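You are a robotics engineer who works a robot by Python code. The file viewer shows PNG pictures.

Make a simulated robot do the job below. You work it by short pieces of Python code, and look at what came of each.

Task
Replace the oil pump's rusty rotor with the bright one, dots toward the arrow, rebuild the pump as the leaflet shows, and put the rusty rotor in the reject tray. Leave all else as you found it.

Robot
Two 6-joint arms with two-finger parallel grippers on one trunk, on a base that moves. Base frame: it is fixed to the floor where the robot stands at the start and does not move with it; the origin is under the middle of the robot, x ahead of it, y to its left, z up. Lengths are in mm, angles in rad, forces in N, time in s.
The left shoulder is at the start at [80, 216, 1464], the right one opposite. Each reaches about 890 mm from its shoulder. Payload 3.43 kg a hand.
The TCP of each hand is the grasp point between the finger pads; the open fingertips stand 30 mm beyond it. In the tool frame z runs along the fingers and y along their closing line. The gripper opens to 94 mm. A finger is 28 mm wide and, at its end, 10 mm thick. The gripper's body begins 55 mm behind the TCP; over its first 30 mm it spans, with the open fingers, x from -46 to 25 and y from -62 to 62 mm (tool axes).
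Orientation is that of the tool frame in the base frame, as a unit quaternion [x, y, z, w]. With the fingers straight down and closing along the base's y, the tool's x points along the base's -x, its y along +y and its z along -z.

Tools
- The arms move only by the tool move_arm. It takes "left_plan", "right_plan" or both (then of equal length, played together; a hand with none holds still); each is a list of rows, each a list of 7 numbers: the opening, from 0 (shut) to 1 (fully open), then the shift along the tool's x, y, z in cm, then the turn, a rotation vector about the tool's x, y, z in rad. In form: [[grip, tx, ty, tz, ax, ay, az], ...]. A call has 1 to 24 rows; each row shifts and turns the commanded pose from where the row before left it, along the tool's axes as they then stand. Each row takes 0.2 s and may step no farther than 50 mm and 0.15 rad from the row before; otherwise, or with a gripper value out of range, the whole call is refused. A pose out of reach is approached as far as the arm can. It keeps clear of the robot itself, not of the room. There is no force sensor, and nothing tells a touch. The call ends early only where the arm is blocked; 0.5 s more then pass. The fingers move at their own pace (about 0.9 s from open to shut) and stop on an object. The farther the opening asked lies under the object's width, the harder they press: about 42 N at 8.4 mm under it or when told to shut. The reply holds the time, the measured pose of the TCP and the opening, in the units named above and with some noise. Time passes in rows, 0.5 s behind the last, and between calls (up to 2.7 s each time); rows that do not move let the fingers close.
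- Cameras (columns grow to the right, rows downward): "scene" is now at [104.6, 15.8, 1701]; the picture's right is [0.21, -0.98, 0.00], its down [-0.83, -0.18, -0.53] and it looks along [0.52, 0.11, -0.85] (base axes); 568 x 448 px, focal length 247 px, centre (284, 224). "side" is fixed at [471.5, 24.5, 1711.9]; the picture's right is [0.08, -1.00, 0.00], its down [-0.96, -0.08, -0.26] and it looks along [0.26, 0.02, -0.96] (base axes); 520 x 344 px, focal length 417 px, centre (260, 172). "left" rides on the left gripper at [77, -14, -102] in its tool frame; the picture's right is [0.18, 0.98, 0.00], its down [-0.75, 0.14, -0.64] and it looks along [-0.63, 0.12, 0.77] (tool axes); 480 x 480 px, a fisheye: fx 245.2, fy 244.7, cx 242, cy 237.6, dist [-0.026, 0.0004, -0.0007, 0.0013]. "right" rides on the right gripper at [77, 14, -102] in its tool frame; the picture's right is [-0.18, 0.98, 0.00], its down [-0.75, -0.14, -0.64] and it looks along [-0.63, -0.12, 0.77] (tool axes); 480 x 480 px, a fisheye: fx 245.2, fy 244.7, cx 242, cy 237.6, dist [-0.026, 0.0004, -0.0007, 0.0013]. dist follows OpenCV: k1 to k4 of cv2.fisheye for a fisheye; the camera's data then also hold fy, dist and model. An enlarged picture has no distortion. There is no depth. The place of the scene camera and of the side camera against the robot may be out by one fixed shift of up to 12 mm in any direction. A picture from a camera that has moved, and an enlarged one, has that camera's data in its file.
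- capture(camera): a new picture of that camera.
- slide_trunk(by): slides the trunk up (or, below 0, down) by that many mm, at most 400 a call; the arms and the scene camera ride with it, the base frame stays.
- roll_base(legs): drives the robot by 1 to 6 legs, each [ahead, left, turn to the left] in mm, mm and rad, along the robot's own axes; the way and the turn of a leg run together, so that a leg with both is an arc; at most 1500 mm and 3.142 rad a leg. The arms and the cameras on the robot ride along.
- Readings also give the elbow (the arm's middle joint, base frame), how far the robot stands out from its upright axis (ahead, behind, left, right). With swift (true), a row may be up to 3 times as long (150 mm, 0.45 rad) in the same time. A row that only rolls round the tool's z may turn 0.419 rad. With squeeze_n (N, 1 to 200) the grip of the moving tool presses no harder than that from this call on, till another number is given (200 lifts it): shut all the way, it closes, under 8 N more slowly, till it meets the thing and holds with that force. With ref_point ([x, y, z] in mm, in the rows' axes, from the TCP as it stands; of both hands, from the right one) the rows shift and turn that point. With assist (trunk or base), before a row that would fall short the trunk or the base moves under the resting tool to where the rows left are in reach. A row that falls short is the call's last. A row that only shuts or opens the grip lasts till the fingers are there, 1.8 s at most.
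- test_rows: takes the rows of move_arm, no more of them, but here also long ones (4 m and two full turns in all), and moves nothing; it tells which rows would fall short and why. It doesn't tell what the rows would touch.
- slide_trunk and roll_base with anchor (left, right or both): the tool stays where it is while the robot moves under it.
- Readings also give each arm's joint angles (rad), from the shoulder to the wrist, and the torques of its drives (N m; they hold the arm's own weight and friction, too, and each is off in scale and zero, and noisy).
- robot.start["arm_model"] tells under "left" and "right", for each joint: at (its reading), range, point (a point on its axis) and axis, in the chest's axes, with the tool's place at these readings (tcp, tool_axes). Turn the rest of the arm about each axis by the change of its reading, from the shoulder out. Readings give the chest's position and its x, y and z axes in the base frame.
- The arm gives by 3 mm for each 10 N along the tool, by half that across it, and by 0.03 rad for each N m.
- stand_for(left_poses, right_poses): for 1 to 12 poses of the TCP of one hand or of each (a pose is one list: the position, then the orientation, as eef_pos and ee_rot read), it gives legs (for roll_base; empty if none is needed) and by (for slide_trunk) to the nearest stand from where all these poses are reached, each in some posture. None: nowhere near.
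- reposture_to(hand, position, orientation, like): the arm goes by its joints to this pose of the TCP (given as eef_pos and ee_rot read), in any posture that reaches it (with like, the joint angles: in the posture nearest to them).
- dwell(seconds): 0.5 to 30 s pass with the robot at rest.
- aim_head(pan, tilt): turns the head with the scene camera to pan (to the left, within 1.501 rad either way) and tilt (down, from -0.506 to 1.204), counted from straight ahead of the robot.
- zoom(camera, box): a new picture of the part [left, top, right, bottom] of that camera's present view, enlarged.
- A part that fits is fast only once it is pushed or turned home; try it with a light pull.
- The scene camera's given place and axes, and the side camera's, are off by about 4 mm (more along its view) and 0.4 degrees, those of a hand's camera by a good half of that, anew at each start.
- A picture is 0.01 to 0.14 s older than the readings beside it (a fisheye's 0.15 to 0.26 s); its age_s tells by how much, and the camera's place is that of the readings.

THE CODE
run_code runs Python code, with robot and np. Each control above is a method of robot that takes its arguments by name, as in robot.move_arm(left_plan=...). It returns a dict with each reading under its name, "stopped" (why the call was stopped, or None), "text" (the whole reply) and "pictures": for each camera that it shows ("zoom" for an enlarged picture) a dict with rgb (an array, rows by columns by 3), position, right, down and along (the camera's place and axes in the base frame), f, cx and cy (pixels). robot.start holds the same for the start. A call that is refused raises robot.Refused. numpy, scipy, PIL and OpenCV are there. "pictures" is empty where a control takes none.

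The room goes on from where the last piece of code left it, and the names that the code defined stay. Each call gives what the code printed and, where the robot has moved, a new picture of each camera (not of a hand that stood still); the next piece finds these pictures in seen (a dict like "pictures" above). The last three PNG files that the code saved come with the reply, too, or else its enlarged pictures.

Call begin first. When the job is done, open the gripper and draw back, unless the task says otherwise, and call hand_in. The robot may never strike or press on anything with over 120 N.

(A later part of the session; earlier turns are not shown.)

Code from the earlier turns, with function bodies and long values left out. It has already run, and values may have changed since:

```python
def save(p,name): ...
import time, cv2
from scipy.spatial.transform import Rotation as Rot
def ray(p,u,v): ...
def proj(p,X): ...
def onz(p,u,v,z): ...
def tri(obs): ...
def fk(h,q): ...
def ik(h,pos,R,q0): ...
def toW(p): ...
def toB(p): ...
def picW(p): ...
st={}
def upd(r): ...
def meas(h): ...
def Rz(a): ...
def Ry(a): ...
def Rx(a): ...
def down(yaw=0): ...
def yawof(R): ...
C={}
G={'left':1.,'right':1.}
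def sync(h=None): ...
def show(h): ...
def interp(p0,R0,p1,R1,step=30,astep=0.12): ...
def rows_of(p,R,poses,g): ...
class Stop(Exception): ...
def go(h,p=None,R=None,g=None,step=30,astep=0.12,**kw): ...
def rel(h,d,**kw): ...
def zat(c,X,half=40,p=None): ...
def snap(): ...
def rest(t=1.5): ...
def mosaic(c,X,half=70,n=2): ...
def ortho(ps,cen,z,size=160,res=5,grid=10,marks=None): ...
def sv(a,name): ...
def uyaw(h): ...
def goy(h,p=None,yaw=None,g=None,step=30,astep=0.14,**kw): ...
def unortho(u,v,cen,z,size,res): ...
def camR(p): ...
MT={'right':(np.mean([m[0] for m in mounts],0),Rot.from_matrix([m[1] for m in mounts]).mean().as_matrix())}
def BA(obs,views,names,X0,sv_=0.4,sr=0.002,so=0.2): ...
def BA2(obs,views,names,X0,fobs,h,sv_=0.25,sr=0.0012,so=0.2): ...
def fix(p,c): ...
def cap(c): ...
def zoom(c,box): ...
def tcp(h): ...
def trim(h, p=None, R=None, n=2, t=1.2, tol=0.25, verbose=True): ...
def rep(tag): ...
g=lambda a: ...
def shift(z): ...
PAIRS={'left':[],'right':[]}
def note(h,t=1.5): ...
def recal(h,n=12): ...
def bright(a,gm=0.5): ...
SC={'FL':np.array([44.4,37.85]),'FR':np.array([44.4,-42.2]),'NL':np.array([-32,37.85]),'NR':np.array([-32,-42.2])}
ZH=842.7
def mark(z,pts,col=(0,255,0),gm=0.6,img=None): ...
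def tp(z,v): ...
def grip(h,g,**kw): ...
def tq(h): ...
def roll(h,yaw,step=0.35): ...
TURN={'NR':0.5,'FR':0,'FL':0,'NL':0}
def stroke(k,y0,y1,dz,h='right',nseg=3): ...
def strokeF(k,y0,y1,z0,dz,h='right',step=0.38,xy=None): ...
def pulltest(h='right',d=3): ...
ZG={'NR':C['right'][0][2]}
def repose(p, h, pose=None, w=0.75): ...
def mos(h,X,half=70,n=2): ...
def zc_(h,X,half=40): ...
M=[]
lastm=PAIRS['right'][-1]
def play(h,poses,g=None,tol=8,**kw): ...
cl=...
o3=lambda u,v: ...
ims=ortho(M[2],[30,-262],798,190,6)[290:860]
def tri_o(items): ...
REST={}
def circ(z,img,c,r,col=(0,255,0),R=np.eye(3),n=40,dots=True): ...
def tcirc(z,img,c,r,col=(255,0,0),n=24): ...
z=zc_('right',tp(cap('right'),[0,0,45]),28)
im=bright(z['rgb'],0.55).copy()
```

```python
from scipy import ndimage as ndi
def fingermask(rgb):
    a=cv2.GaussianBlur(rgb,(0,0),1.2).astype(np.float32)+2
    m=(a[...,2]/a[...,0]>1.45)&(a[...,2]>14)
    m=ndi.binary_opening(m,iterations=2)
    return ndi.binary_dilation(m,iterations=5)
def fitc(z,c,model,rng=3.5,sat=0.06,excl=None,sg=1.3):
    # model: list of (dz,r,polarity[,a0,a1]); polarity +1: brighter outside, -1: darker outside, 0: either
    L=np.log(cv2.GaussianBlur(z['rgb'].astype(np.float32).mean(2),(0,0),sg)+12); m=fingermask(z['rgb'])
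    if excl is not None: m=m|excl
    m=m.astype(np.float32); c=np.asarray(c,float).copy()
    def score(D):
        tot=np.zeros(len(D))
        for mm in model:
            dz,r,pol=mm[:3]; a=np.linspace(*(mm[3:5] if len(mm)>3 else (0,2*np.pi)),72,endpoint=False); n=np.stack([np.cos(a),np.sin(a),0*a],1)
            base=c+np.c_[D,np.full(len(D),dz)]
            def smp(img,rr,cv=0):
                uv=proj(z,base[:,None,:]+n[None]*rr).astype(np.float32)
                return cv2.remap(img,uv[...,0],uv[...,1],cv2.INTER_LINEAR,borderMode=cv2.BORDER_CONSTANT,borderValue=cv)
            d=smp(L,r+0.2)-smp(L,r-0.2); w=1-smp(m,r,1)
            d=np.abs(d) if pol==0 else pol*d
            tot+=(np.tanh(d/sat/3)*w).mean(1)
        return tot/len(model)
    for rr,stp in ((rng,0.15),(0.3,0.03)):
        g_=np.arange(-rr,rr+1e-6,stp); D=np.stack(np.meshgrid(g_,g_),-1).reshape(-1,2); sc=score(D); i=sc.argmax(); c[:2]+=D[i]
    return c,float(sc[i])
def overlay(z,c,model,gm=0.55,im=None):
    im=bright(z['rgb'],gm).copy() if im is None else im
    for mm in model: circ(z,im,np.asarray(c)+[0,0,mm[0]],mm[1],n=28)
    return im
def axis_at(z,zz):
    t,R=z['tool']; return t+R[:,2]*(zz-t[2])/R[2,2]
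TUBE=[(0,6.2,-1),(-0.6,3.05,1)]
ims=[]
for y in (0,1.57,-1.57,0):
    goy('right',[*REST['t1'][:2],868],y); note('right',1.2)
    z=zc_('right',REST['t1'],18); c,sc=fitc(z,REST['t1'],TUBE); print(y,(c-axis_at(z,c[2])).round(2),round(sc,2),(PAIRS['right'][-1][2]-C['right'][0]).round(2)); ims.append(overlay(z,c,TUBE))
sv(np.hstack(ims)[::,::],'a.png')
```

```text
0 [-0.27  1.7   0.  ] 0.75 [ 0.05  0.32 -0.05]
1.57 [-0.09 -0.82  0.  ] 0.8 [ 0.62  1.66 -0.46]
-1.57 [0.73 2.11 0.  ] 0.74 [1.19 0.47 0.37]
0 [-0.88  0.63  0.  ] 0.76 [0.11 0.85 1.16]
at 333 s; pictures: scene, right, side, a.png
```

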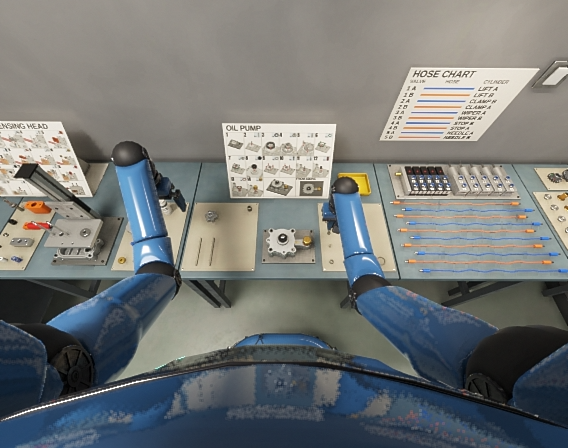

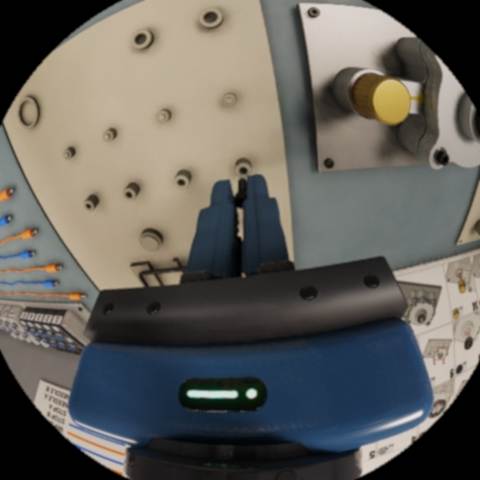

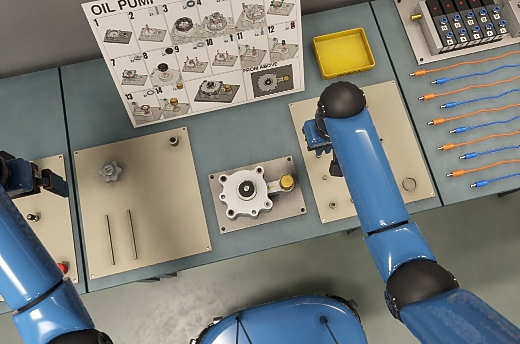

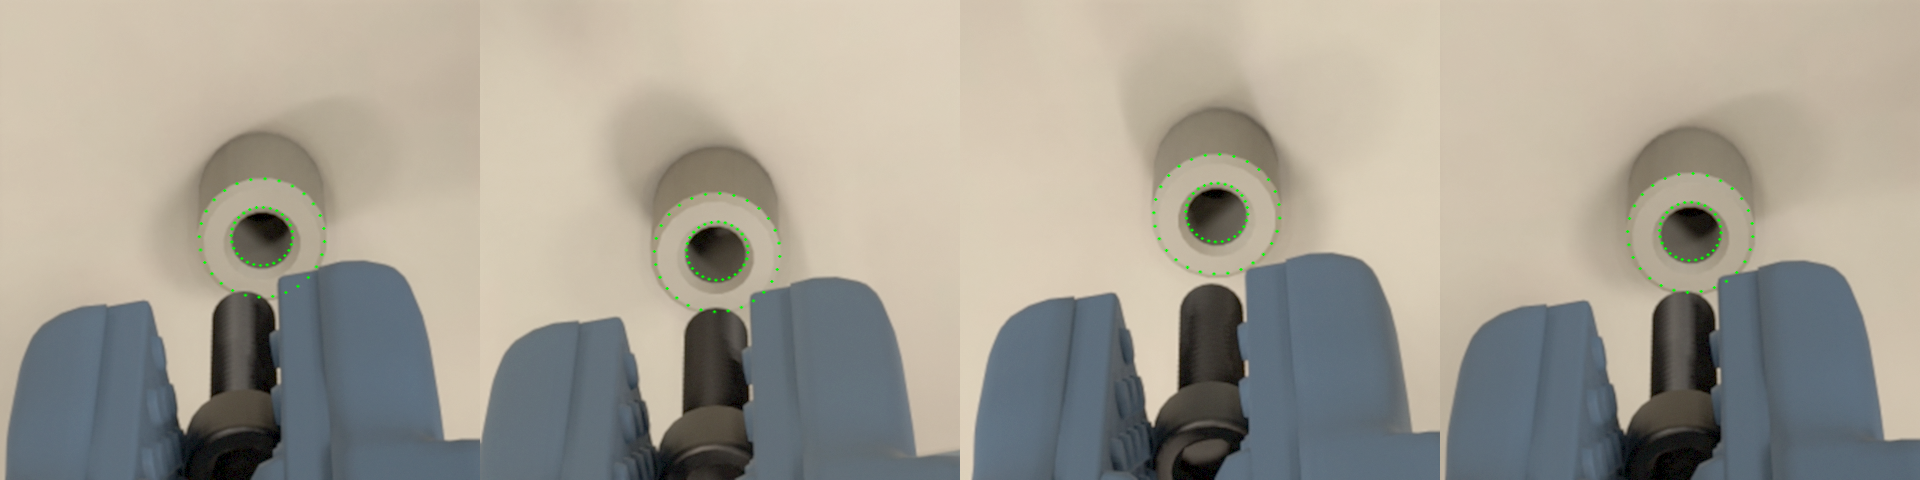

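```python
TUBE=[(-0.8,6.2,-1),(-0.5,3.05,1),(-0.5,3.05,1)]
for k in ('t1','t2','t3','t4'): REST[k][2]=799.0
def servo(h,c,model,zhov,off=(0,0),n=3,tol=0.3,half=18,hop=4,rng=3.5,t=1.0,**kw):
    # bring the tool axis (+off, in tool x,y) over the fitted centre; returns last picture, centre, error
    c=np.array(c,float)
    if abs(C[h][0][2]-zhov)>0.01: go(h,[*C[h][0][:2],zhov],step=10)
    for i in range(n+1):
        rest(t); z=zc_(h,c,half); c2,sc=fitc(z,c,model,rng,**kw)
        e=(c2-axis_at(z,c2[2])-z['tool'][1]@np.array([*off,0]))[:2]
        print('  servo',e.round(2),round(sc,2),C[h][0].round(2))
        if np.abs(e).max()<tol or i==n: break
        p=C[h][0]+[*e,0]; play(h,interp(*C[h],p+[0,0,hop],C[h][1])+[(p+[0,0,hop],C[h][1]),(p,C[h][1])]); c=c2
    return z,c2,e
z,c,e=servo('right',REST['t1'],TUBE,862); ims=[overlay(z,c,TUBE)]
for zz in (855,851):
    go('right',[*C['right'][0][:2],zz],step=3); rest(0.5); z=zc_('right',c,18); ims.append(bright(z['rgb'],0.55)); print(tq('right'))
sv(np.hstack(ims),'a.png')
```

```text
servo [0.48 0.41] 0.68 [  60.41 -187.92  862.  ]
  servo [0.28 0.45] 0.7 [  60.89 -187.51  862.  ]
  servo [-0.33  0.38] 0.77 [  61.17 -187.07  862.  ]
  servo [0.03 0.32] 0.71 [  60.84 -186.69  862.  ]
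[-0.05 20.82  0.54  6.16 -0.02 -0.06 -0.04]
[-0.3  20.86  0.5   6.01  0.04 -0.08 -0.05]
at 343 s; pictures: scene, right, side, a.png
```

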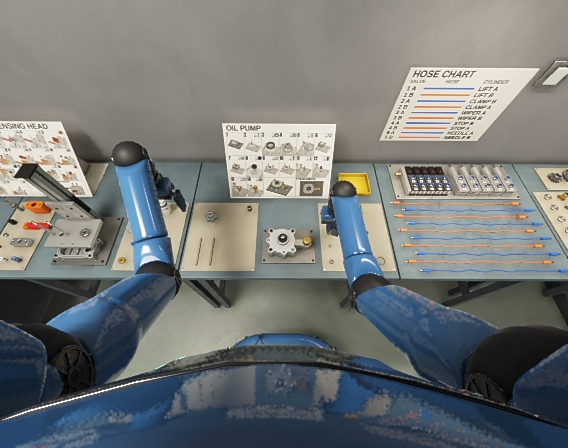

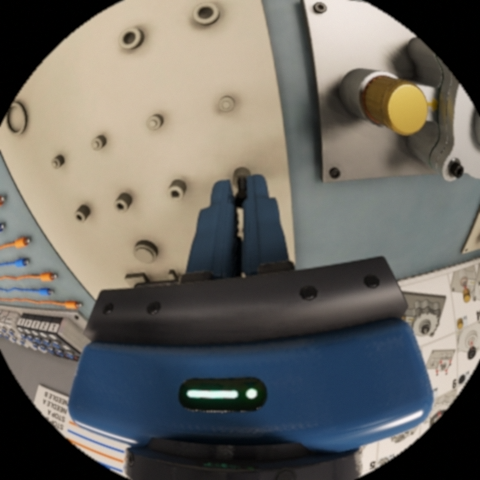

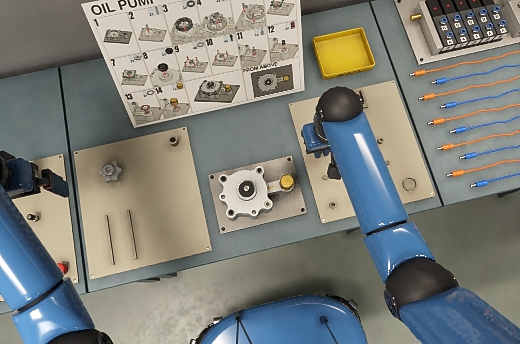

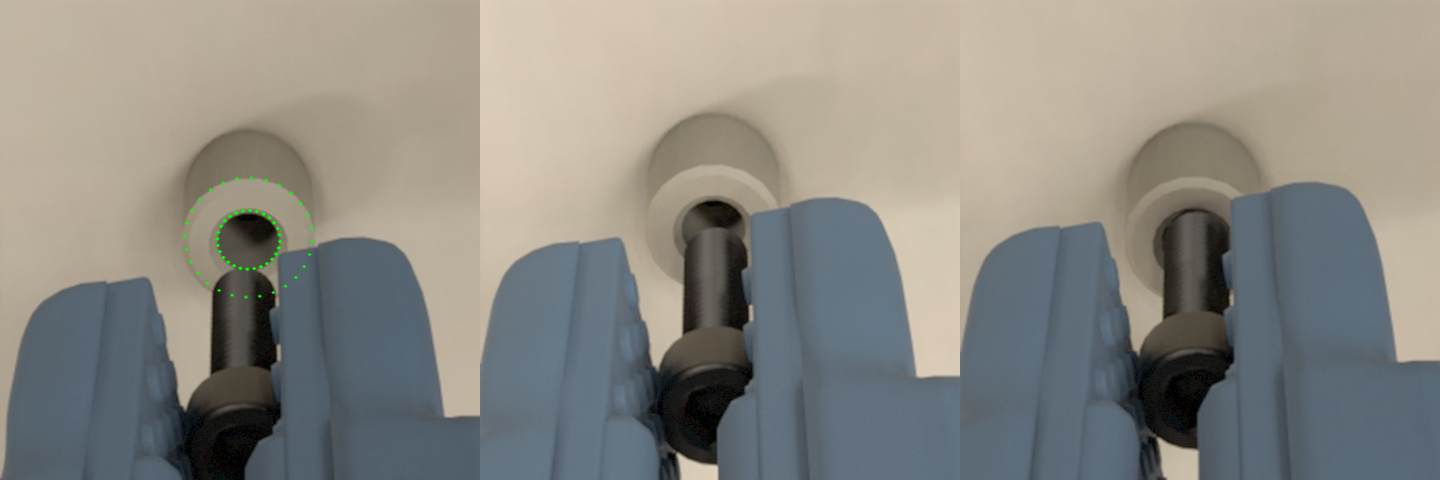

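```python
def descend(h,zt,step=2,thr=2.5,c=None,half=18,base=None,verbose=True):
    # go down in steps; stop when the shoulder+elbow torques drop (contact)
    out=[]; hist=[]; hit=False
    while C[h][0][2]>zt+1e-6:
        go(h,[*C[h][0][:2],max(zt,C[h][0][2]-step)],step=step/2+1e-3); t=tq(h); v=t[1]+t[3]
        if base is None: base=v
        hist.append((round(float(C[h][0][2]),1),round(float(v-base),1),round(float(meas(h)[0][2]-C[h][0][2]),1)))
        if c is not None: out.append(bright(zat(h,c,half)['rgb'],0.55))
        if v-base<-thr: hit=True; break
    if verbose: print('  descend',hist,'HIT' if hit else '')
    return hit,out
hit,ims=descend('right',836,2,c=c)
sv(np.hstack(ims)[::2,::2],'a.png')
```

```text
descend [(849.0, 0.0, -0.8), (847.0, 1.7, -1.9), (845.0, 1.6, -1.2), (843.0, 1.3, -2.3), (841.0, 1.8, 0.4), (839.0, 2.0, -1.0), (837.0, -0.3, 0.7), (836.0, -1.0, 1.7)]
at 348 s; pictures: scene, right, side, a.png
```

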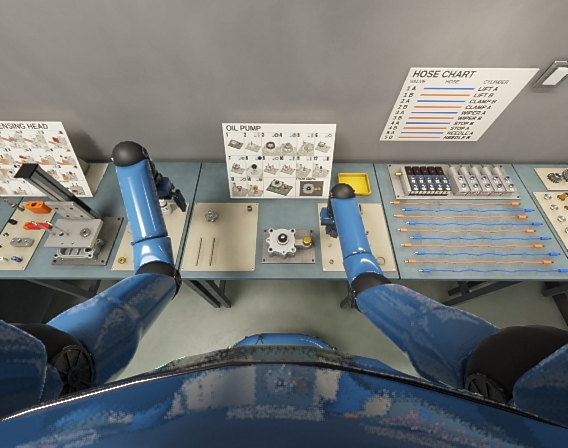

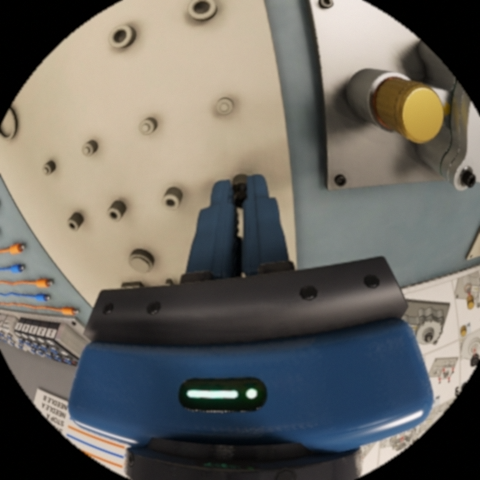

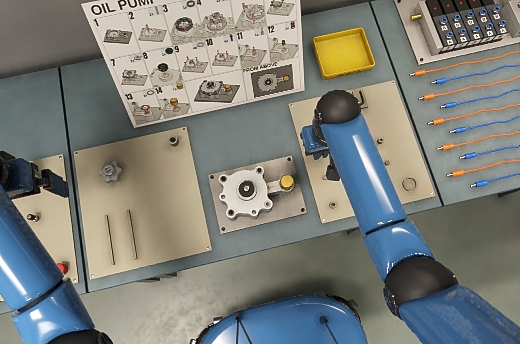

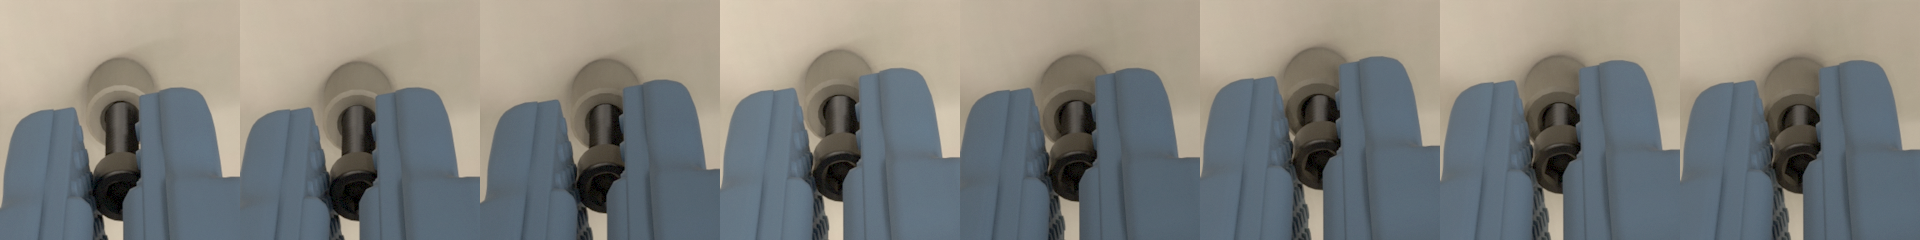

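```python
PUT={}
go('right',[*C['right'][0][:2],838]); grip('right',0.22); rest(0.5); PUT['NR']=C['right'][0].copy()
z1=zc_('right',c+[0,0,10],18)
rel('right',[0,0,25],step=8); rest(0.7); z2=zc_('right',c+[0,0,10],18)
goy('right',[*C['right'][0][:2],900]); goy('right',[*SC['FR'],900],0); goy('right',[*SC['FR'],880],0)
HEAD=[(0,4.7,0),(-6,7.0,0),(-0.2,3.15,0)]
z,cc,e=servo('right',[*SC['FR'],ZH],HEAD,876,n=0)
sv(np.hstack([bright(z1['rgb']),bright(z2['rgb']),overlay(z,cc,HEAD,0.45)]),'a.png')
```

```text
servo [2.   0.76] 0.83 [ 44.4 -42.2 876. ]
at 357 s; pictures: scene, right, side, a.png
```

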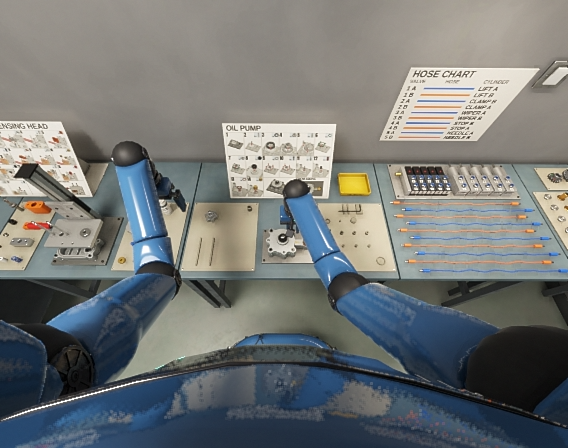

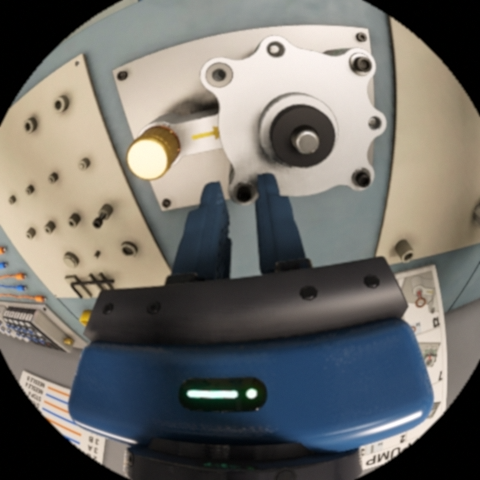

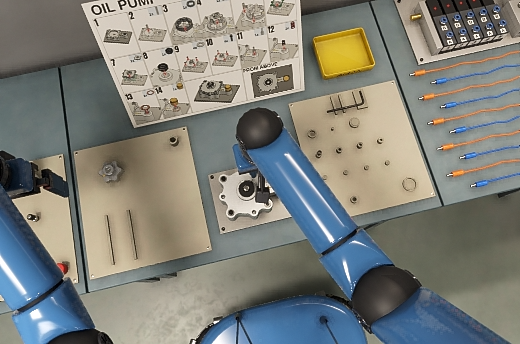

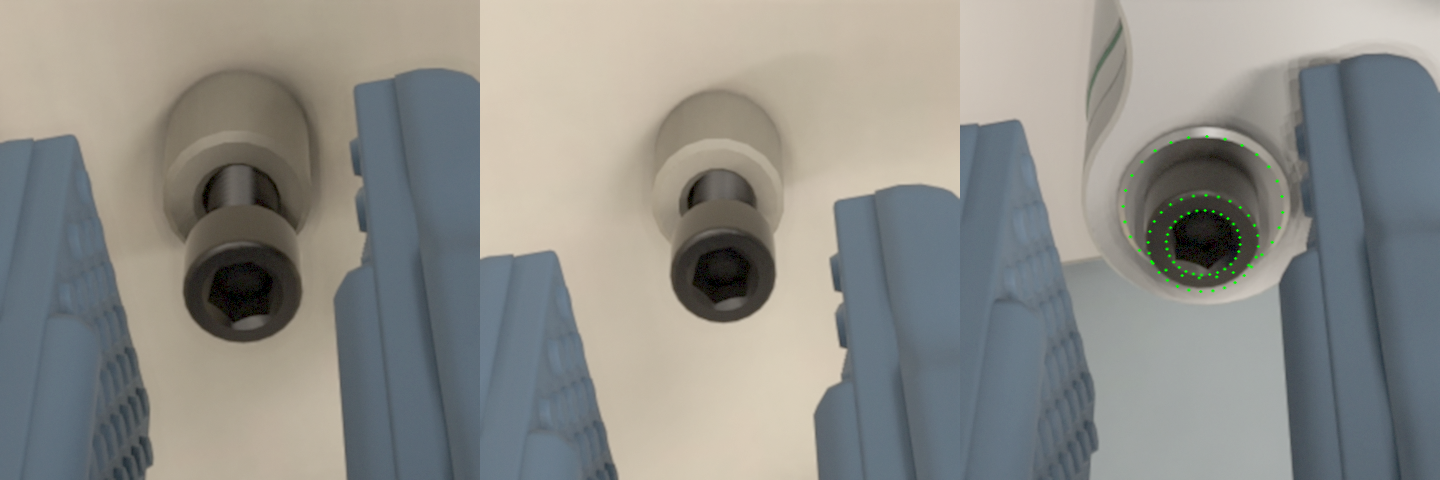

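```python
_fitc=fitc
def fitc(z,c,model,rng=3.5,**kw):
    d=np.asarray(c)-z['position']; a=np.arctan2(d[1],d[0])
    return _fitc(z,c,[m if len(m)==3 else (*m[:3],m[3]+a,m[4]+a) for m in model],rng,**kw)
HEAD=[(-0.5,5.0,1,-1.4,1.4),(-0.5,5.0,1,-1.4,1.4),(-0.3,3.15,0),(-6.3,7.0,0,1.0,5.28)]
def locate(h,c,model,zhov,yaws=(1.57,2.9,-1.57,0),half=18,rng=3.5,**kw):
    c=np.array(c,float); items=[]; ims=[]
    for y in yaws:
        goy(h,[*C[h][0][:2],zhov],y); note(h,1.2)
        z=repose(zat(h,c,half),h,w=1.0); c2,sc=fitc(z,c,model,rng,**kw); items.append((z['position'],c2)); ims.append(overlay(z,c2,model,0.45))
        print('  view',y,c2.round(2),round(sc,2))
    X,e=tri_o(items); print('  located',X.round(2),e); return X,np.hstack(ims)
X,im=locate('right',[*SC['FR'],ZH],HEAD,880); sv(im,'a.png')
print(np.array([p[2]-p[0] for p in PAIRS['right']]))
```

```text
view 1.57 [ 45.1  -40.63 842.7 ] 0.9
  view 2.9 [ 44.05 -41.32 842.7 ] 0.91
  view -1.57 [ 44.32 -43.66 842.7 ] 0.93
  view 0 [ 46.09 -42.19 842.7 ] 0.88
  located [ 44.85 -42.   845.07] [0.04, 0.4, 0.4, 0.09]
[[ 0.423  1.22  -0.274]
 [-0.155 -1.293  0.56 ]
 [-0.994 -0.132  0.589]
 [-0.795  0.451  1.074]
 [ 0.354  0.089 -0.757]
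 [-0.722 -0.919  0.178]
 [ 1.441 -0.235  0.112]
 [ 0.447  0.819 -1.482]
 [ 0.14  -0.576  1.328]
 [ 0.051  0.32  -0.049]
 [ 0.623  1.662 -0.46 ]
 [ 1.192  0.467  0.367]
 [ 0.112  0.851  1.161]
 [-1.138  1.339 -1.114]
 [-0.165  0.268 -1.156]
 [-0.399 -0.008 -0.98 ]
 [ 0.529  0.655 -1.445]]
at 376 s; pictures: scene, right, side, a.png
```

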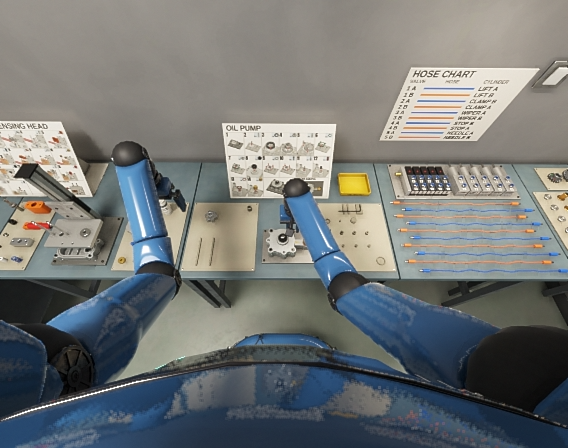

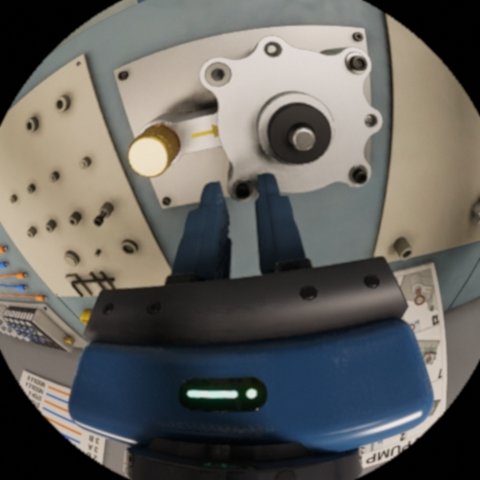

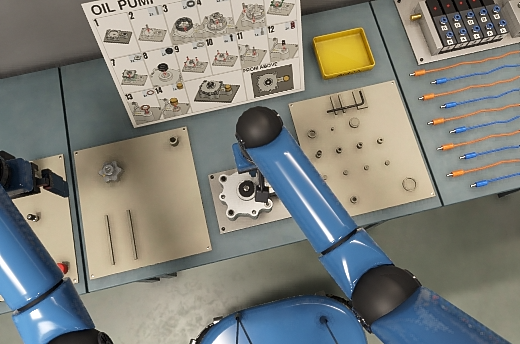

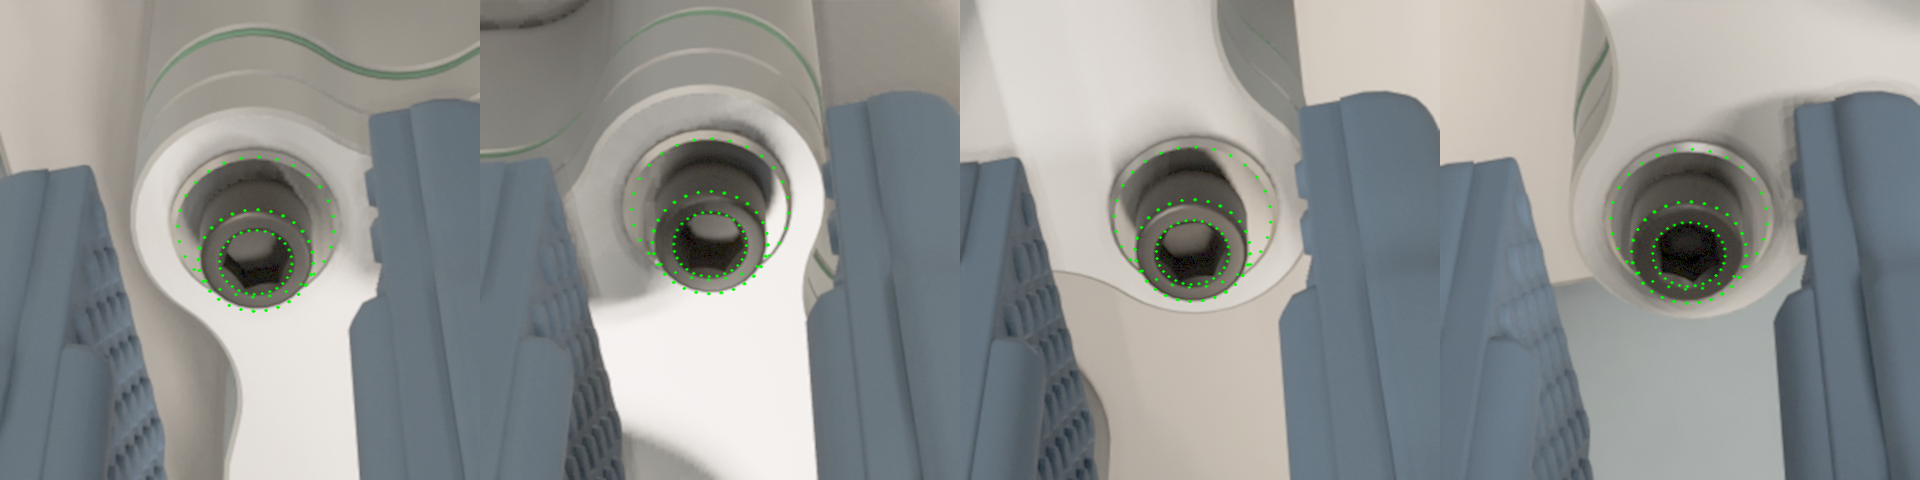

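```python
HEAD=[(-0.5,4.85,1,-1.4,1.4),(-0.5,4.85,1,-1.4,1.4),(-0.3,3.15,0),(-6.3,7.1,0,1.0,5.28)]
HEAD2=[(-0.5,4.85,1,-1.4,1.4),(-0.3,3.15,0)]
LOC={'FR':X.copy()}
def ylim(h):
    q=st[h+'_joint angles']; c=-q[0] if h=='right' else q[0]
    return c-2.88,c+2.88
PITCH=1.2
def unscrew(k,n,h='right'):
    X=LOC[k]
    for i in range(n):
        lo,hi=ylim(h); z0=X[2]+25.0+PITCH*TURN[k]/(2*np.pi)
        w=strokeF(k,lo,hi,z0,PITCH*(hi-lo)/2/np.pi,h,xy=X[:2]); print(k,round(TURN[k]/2/np.pi,2),w,st[h+'_grip_width'],tq(h)[[1,3,6]],round(meas(h)[0][2]-C[h][0][2],1))
unscrew('FR',4); grip('right',0.22)
X2,im=locate('right',LOC['FR']+[0,0,4.4],HEAD2,884,yaws=(2.9,1.3,-0.3,-1.9)); sv(im,'a.png'); print((X2[2]-LOC['FR'][2])/(TURN['FR']/2/np.pi))
```

```text
FR 0.92 8.7 8.3 [19.82  5.65  0.02] -0.6
FR 1.83 8.6 8.6 [21.84  5.76 -0.04] -1.6
FR 2.75 8.0 8.0 [20.5   5.52 -0.07] -0.8
FR 3.67 8.7 8.7 [22.31  6.47 -0.03] -1.5
  view 2.9 [ 44.83 -42.47 849.47] 0.97
  view 1.3 [ 44.77 -42.53 849.47] 0.87
  view -0.3 [ 44.68 -42.23 849.47] 0.82
  view -1.9 [ 44.53 -41.72 849.47] 0.89
  located [ 44.68 -42.24 849.1 ] [0.15, 0.21, 0.18, 0.42]
1.099871109994117
at 426 s; pictures: scene, right, side, a.png
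```

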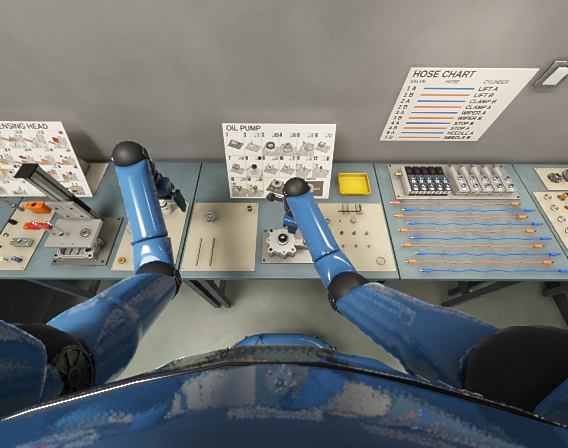

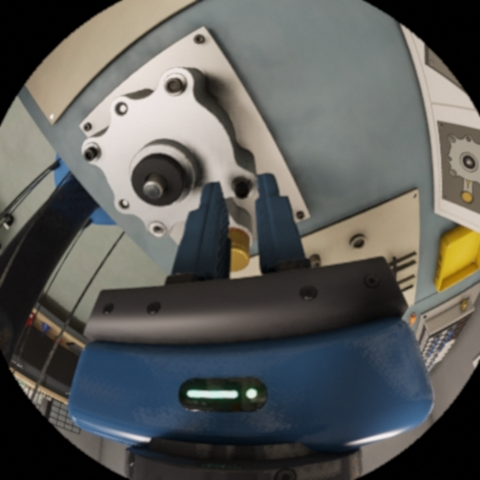

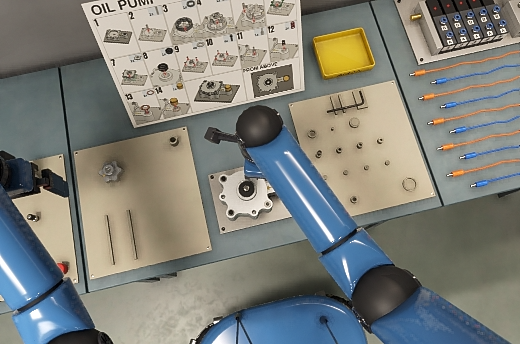

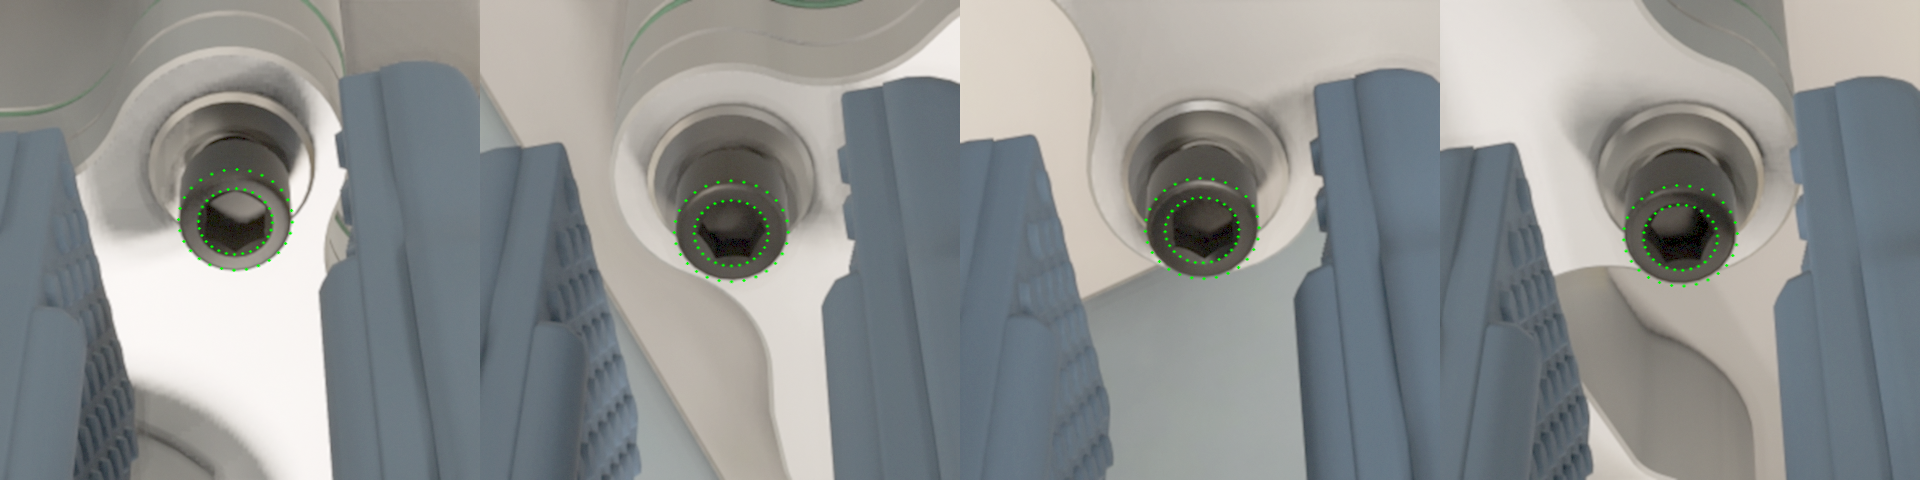

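```python
PITCH=1.0
def finish(k,X2,h='right'):
    for i in range(3):
        lo,hi=ylim(h); w=strokeF(k,lo,hi,X2[2]+24.0+i*0.9,1.0,h,xy=X2[:2])
        a,b,zi,zj=pulltest(h); print('pull',round(TURN[k]/2/np.pi,2),w,a,b)
        if b>1.5 and a[1]<1.5: break
        rel(h,[0,0,-3])
    else: raise Stop('not free')
    ZG[k]=C[h][0][2]-3
    rel(h,[0,0,8],step=3); print(tq(h),meas(h)[0]-C[h][0]); rel(h,[0,0,40],step=8); print(st[h+'_grip_width'])
def to_tube(t,h='right'):
    goy(h,[*REST[t][:2],C[h][0][2]],0,astep=0.14); goy(h,[*REST[t][:2],875],0,step=15)
    z,c,e=servo(h,REST[t],TUBE,862); ims=[overlay(z,c,TUBE)]
    go(h,[*C[h][0][:2],851],step=3); rest(0.5); ims.append(bright(zc_(h,c,18)['rgb'],0.55))
    return c,ims
finish('FR',X2); c,ims=to_tube('t2'); sv(np.hstack(ims),'a.png')
```

```text
pull 4.58 8.4 [-0.5 -0.6] 2.5
[-0.02 21.9   0.16  6.25  0.   -0.1  -0.01] [-0.862  0.315 -0.705]
8.2
  servo [-0.9 -0.2] 0.82 [  60.38 -237.1   862.  ]
  servo [-0.32  0.76] 0.66 [  59.48 -237.3   862.  ]
  servo [ 0.43 -0.3 ] 0.62 [  59.16 -236.54  862.  ]
  servo [-0.09 -0.4 ] 0.66 [  59.59 -236.85  862.  ]
at 451 s; pictures: scene, right, side, a.png
```

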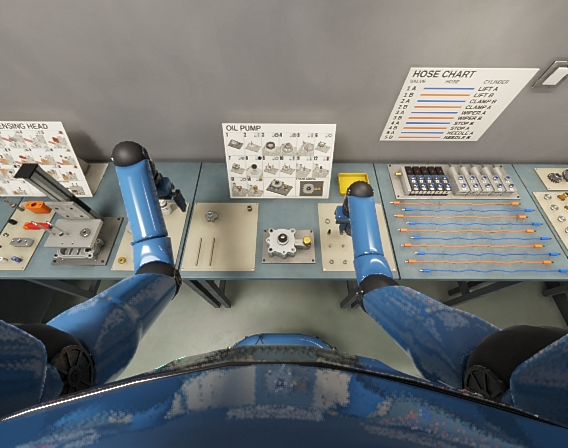

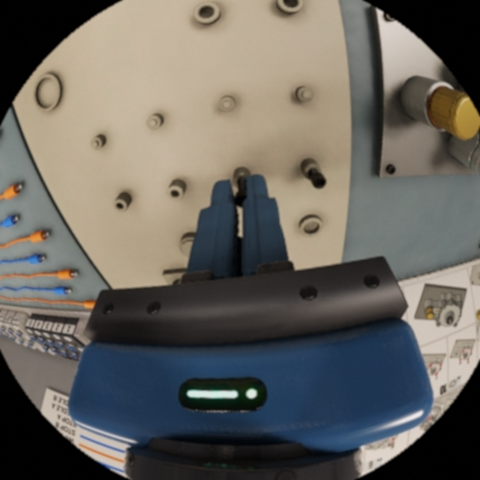

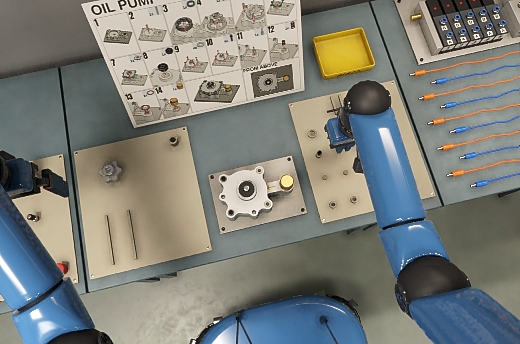

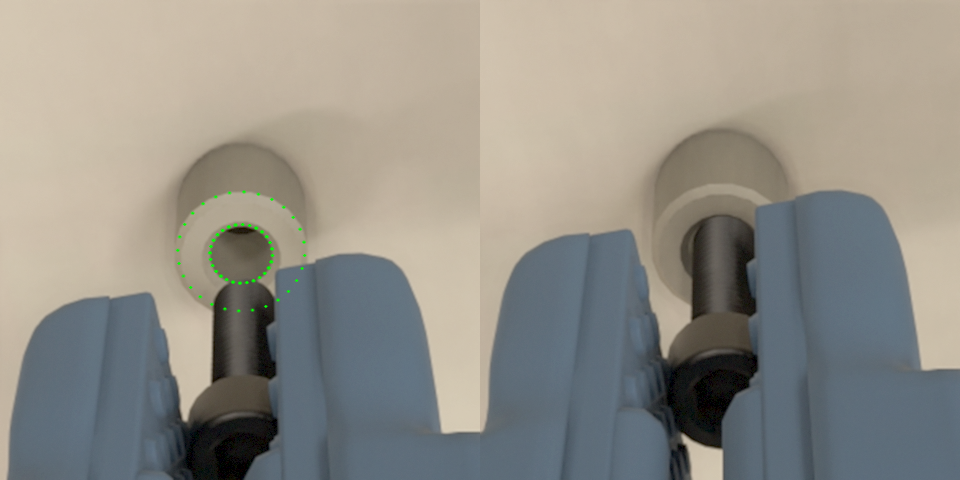

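```python
def set_in_tube(k,c,h='right'):
    hit,_=descend(h,841,2.5,thr=3.0)
    if hit: raise Stop('early touch')
    go(h,[*C[h][0][:2],838.5],step=1.5); print(tq(h))
    grip(h,0.22); rest(0.5); PUT[k]=C[h][0].copy(); rel(h,[0,0,25],step=8); rest(0.5)
    im=bright(zc_(h,c+[0,0,10],18)['rgb']); goy(h,[*C[h][0][:2],905]); return im
im1=set_in_tube('FR',c)
def approach(k,h='right'):
    goy(h,[*SC[k],905],0); X,im=locate(h,[*SC[k],844.5],HEAD,881,yaws=(2.9,1.3,-0.3,-1.9)); LOC[k]=X; return im
im2=approach('NL'); sv(np.hstack([im1,im2])[::2,::2],'a.png')
```

```text
descend [(848.5, 0.0, -0.9), (846.0, -0.2, -0.7), (843.5, -0.2, -0.6), (841.0, -0.4, -1.8)] 
[-0.09 20.    0.61  5.26  0.06  0.16 -0.07]
  view 2.9 [-29.53  37.8  844.5 ] 0.88
  view 1.3 [-30.07  37.56 844.5 ] 0.88
  view -0.3 [-30.82  38.76 844.5 ] 0.91
  view -1.9 [-29.53  39.12 844.5 ] 0.85
  located [-29.97  38.29 843.05] [0.3, 0.27, 0.14, 0.14]
at 479 s; pictures: scene, right, side, a.png
```

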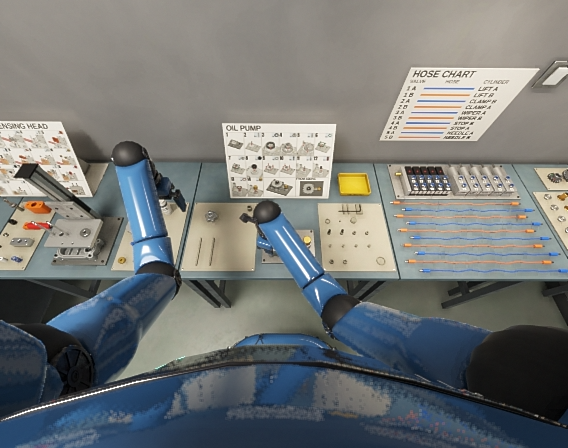

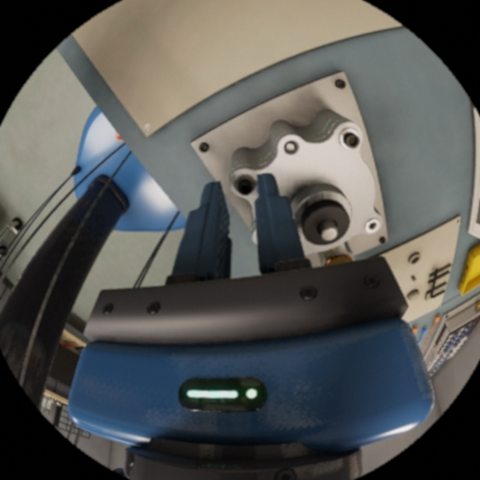

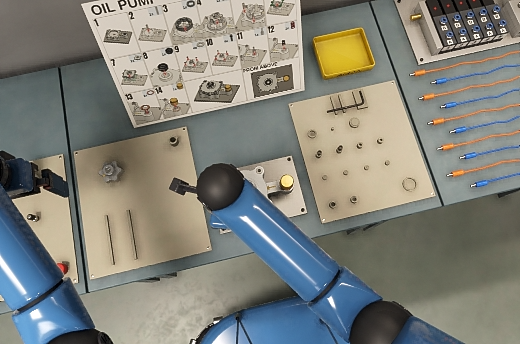

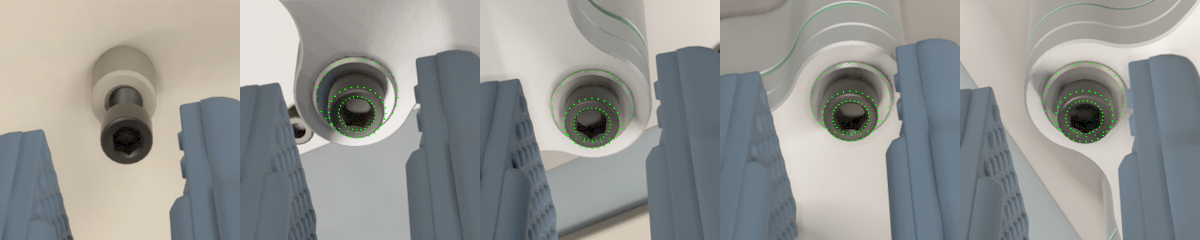

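```python
print(np.array([p[2]-p[0] for p in PAIRS['right'][-8:]]),st['chest position'])
unscrew('NL',4); grip('right',0.22)
X2,im=locate('right',LOC['NL']+[0,0,3.7],HEAD2,882,yaws=(2.9,0.8,-1.3))
assert abs(X2[2]-LOC['NL'][2]-3.7)<1.8
finish('NL',X2); c,ims=to_tube('t3'); sv(np.hstack([im]+ims)[::2,::2],'a.png')
```

```text
[[ 0.474  0.867 -2.012]
 [-1.028  0.848 -0.999]
 [-0.139  0.537 -1.012]
 [ 0.023 -0.485 -1.237]
 [-1.381 -0.119 -0.892]
 [-0.689  0.003  1.207]
 [-0.951  1.248  0.422]
 [-1.541 -0.411  0.802]] [194.2, -81.2, 1423.7]
NL 0.92 8.6 8.4 [17.32  5.64  0.06] 0.9
NL 1.83 9.0 9.0 [17.37  5.95 -0.02] 0.3
NL 2.75 8.2 8.2 [19.42  5.64  0.  ] -0.0
NL 3.67 8.9 8.9 [19.24  6.04  0.04] -0.1
  view 2.9 [-29.69  38.06 846.75] 0.91
  view 0.8 [-28.94  38.12 846.75] 0.84
  view -1.3 [-29.33  38.06 846.75] 0.98
  located [-29.32  38.05 847.15] [0.18, 0.19, 0.21]
pull 4.58 8.6 [-0.8  0. ] 3.5
[-0.06 20.95 -0.03  5.78 -0.11 -0.12 -0.07] [-2.728 -0.349  1.245]
8.6
  servo [-3.53 -2.82] 0.86 [  60.54 -286.19  862.  ]
  servo [-0.25  0.42] 0.83 [  57.01 -289.01  862.  ]
  servo [0.22 0.37] 0.73 [  56.76 -288.59  862.  ]
  servo [-0.04 -0.19] 0.78 [  56.98 -288.22  862.  ]
at 552 s; pictures: scene, right, side, a.png
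```

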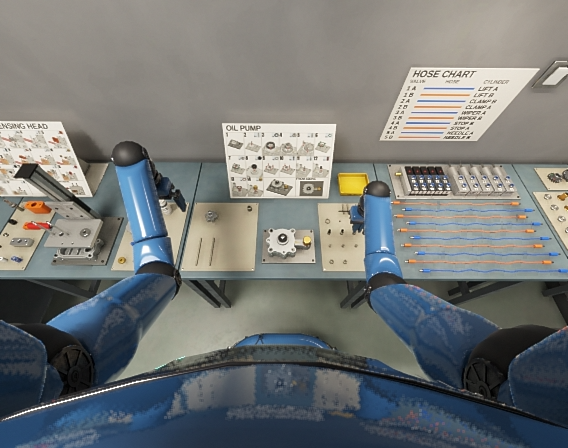

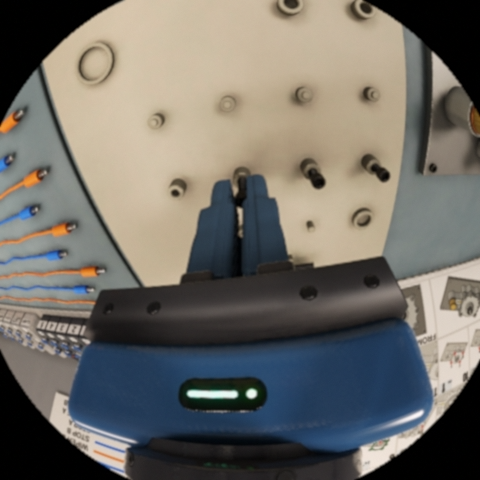

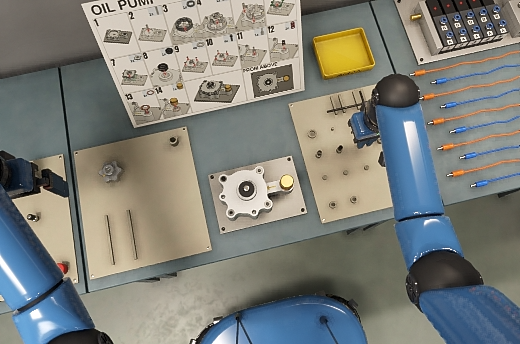

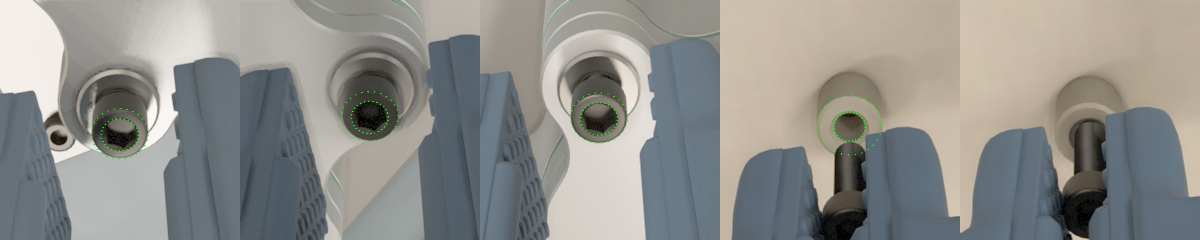

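```python
im1=set_in_tube('NL',c)
for p in PAIRS['right'][-20:]: print((p[2]-p[0]).round(1),(Rot.from_matrix(p[3]@p[1].T).as_rotvec()*1e3).round(1),p[0].round(0),round(yawof(p[1]),2))
PAIRS['right']=[]
for p,y in (([50,-280,905],0),([40,-200,910],0.3),([0,-120,915],-0.3),([30,-40,915],0.2),([44,38,905],0)):
    goy('right',p,y); note('right',1.2); p=PAIRS['right'][-1]; print((p[2]-p[0]).round(1),(Rot.from_matrix(p[3]@p[1].T).as_rotvec()*1e3).round(1))
recal('right'); sv(im1[::2,::2],'a.png')
```

```text
descend [(848.5, 0.0, 0.4), (846.0, 0.1, 2.2), (843.5, -1.1, 0.7), (841.0, 0.0, 1.2)] 
[-0.14 20.87  0.57  6.13 -0.02  0.07 -0.02]
[ 0.1 -0.6  1.3] [-1.6 -1.4  0.3] [  60. -188.  865.] -0.0
[ 0.1  0.3 -0. ] [-1.7 -1.6 -0.6] [  60. -188.  868.] -0.0
[ 0.6  1.7 -0.5] [ 1.4 -2.1  0.2] [  60. -188.  868.] 1.57
[1.2 0.5 0.4] [ 0.4 -0.2  3.5] [  60. -188.  868.] -1.57
[0.1 0.9 1.2] [0.2 0.5 3.4] [  60. -188.  868.] -0.0
[-1.1  1.3 -1.1] [-3.5  3.4 -1.1] [ 44. -42. 880.] 1.57
[-0.2  0.3 -1.2] [-5.9 -0.9 -2.6] [ 44. -42. 880.] 2.9
[-0.4 -0.  -1. ] [3.2 5.  9. ] [ 44. -42. 880.] -1.57
[ 0.5  0.7 -1.4] [-0.   4.5 -0.5] [ 44. -42. 880.] -0.0
[ 0.5  0.9 -2. ] [-1.2 -2.4 10.5] [ 45. -42. 884.] 2.9
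[-1.   0.8 -1. ] [-2.2  1.2  6.8] [ 45. -42. 884.] 1.3
[-0.1  0.5 -1. ] [-2.3 -2.9  5.8] [ 45. -42. 884.] -0.3
[ 0.  -0.5 -1.2] [ 2.3 -2.1  9. ] [ 45. -42. 884.] -1.9
[-1.4 -0.1 -0.9] [-1.7 -3.3  6.4] [-32.  38. 881.] 2.9
[-0.7  0.   1.2] [-3.3 -1.1 10.4] [-32.  38. 881.] 1.3
[-1.   1.2  0.4] [ 0.2 -1.9  4.8] [-32.  38. 881.] -0.3
[-1.5 -0.4  0.8] [-1.2 -4.8  5.3] [-32.  38. 881.] -1.9
[-2.2  1.1  1.2] [ 4.9  1.  12.9] [-30.  38. 882.] 2.9
[-2.3  1.   0.2] [ 0.3 -2.6 12.1] [-30.  38. 882.] 0.8
[-0.8  1.1  0.1] [-4.6 -1.3 11.7] [-30.  38. 882.] -1.3
[3.9 1.7 1.3] [ 3.   1.3 11.3]
[2.6 2.8 1.5] [-4.3  2.1 10.5]
[0.1 2.2 0.1] [-2.  -1.7 19.2]
[-1.   1.8  1.7] [-2.6  1.6  7. ]
[-2.8  2.3  2.2] [-1.5  0.6 15.1]
recal right 5 [-1.62  2.29  1.17] [-1.   0.7 13.7] sd [0.92 0.48 0.75] [2.4 1.3 4.2]
at 571 s; pictures: scene, right, side, a.png
```

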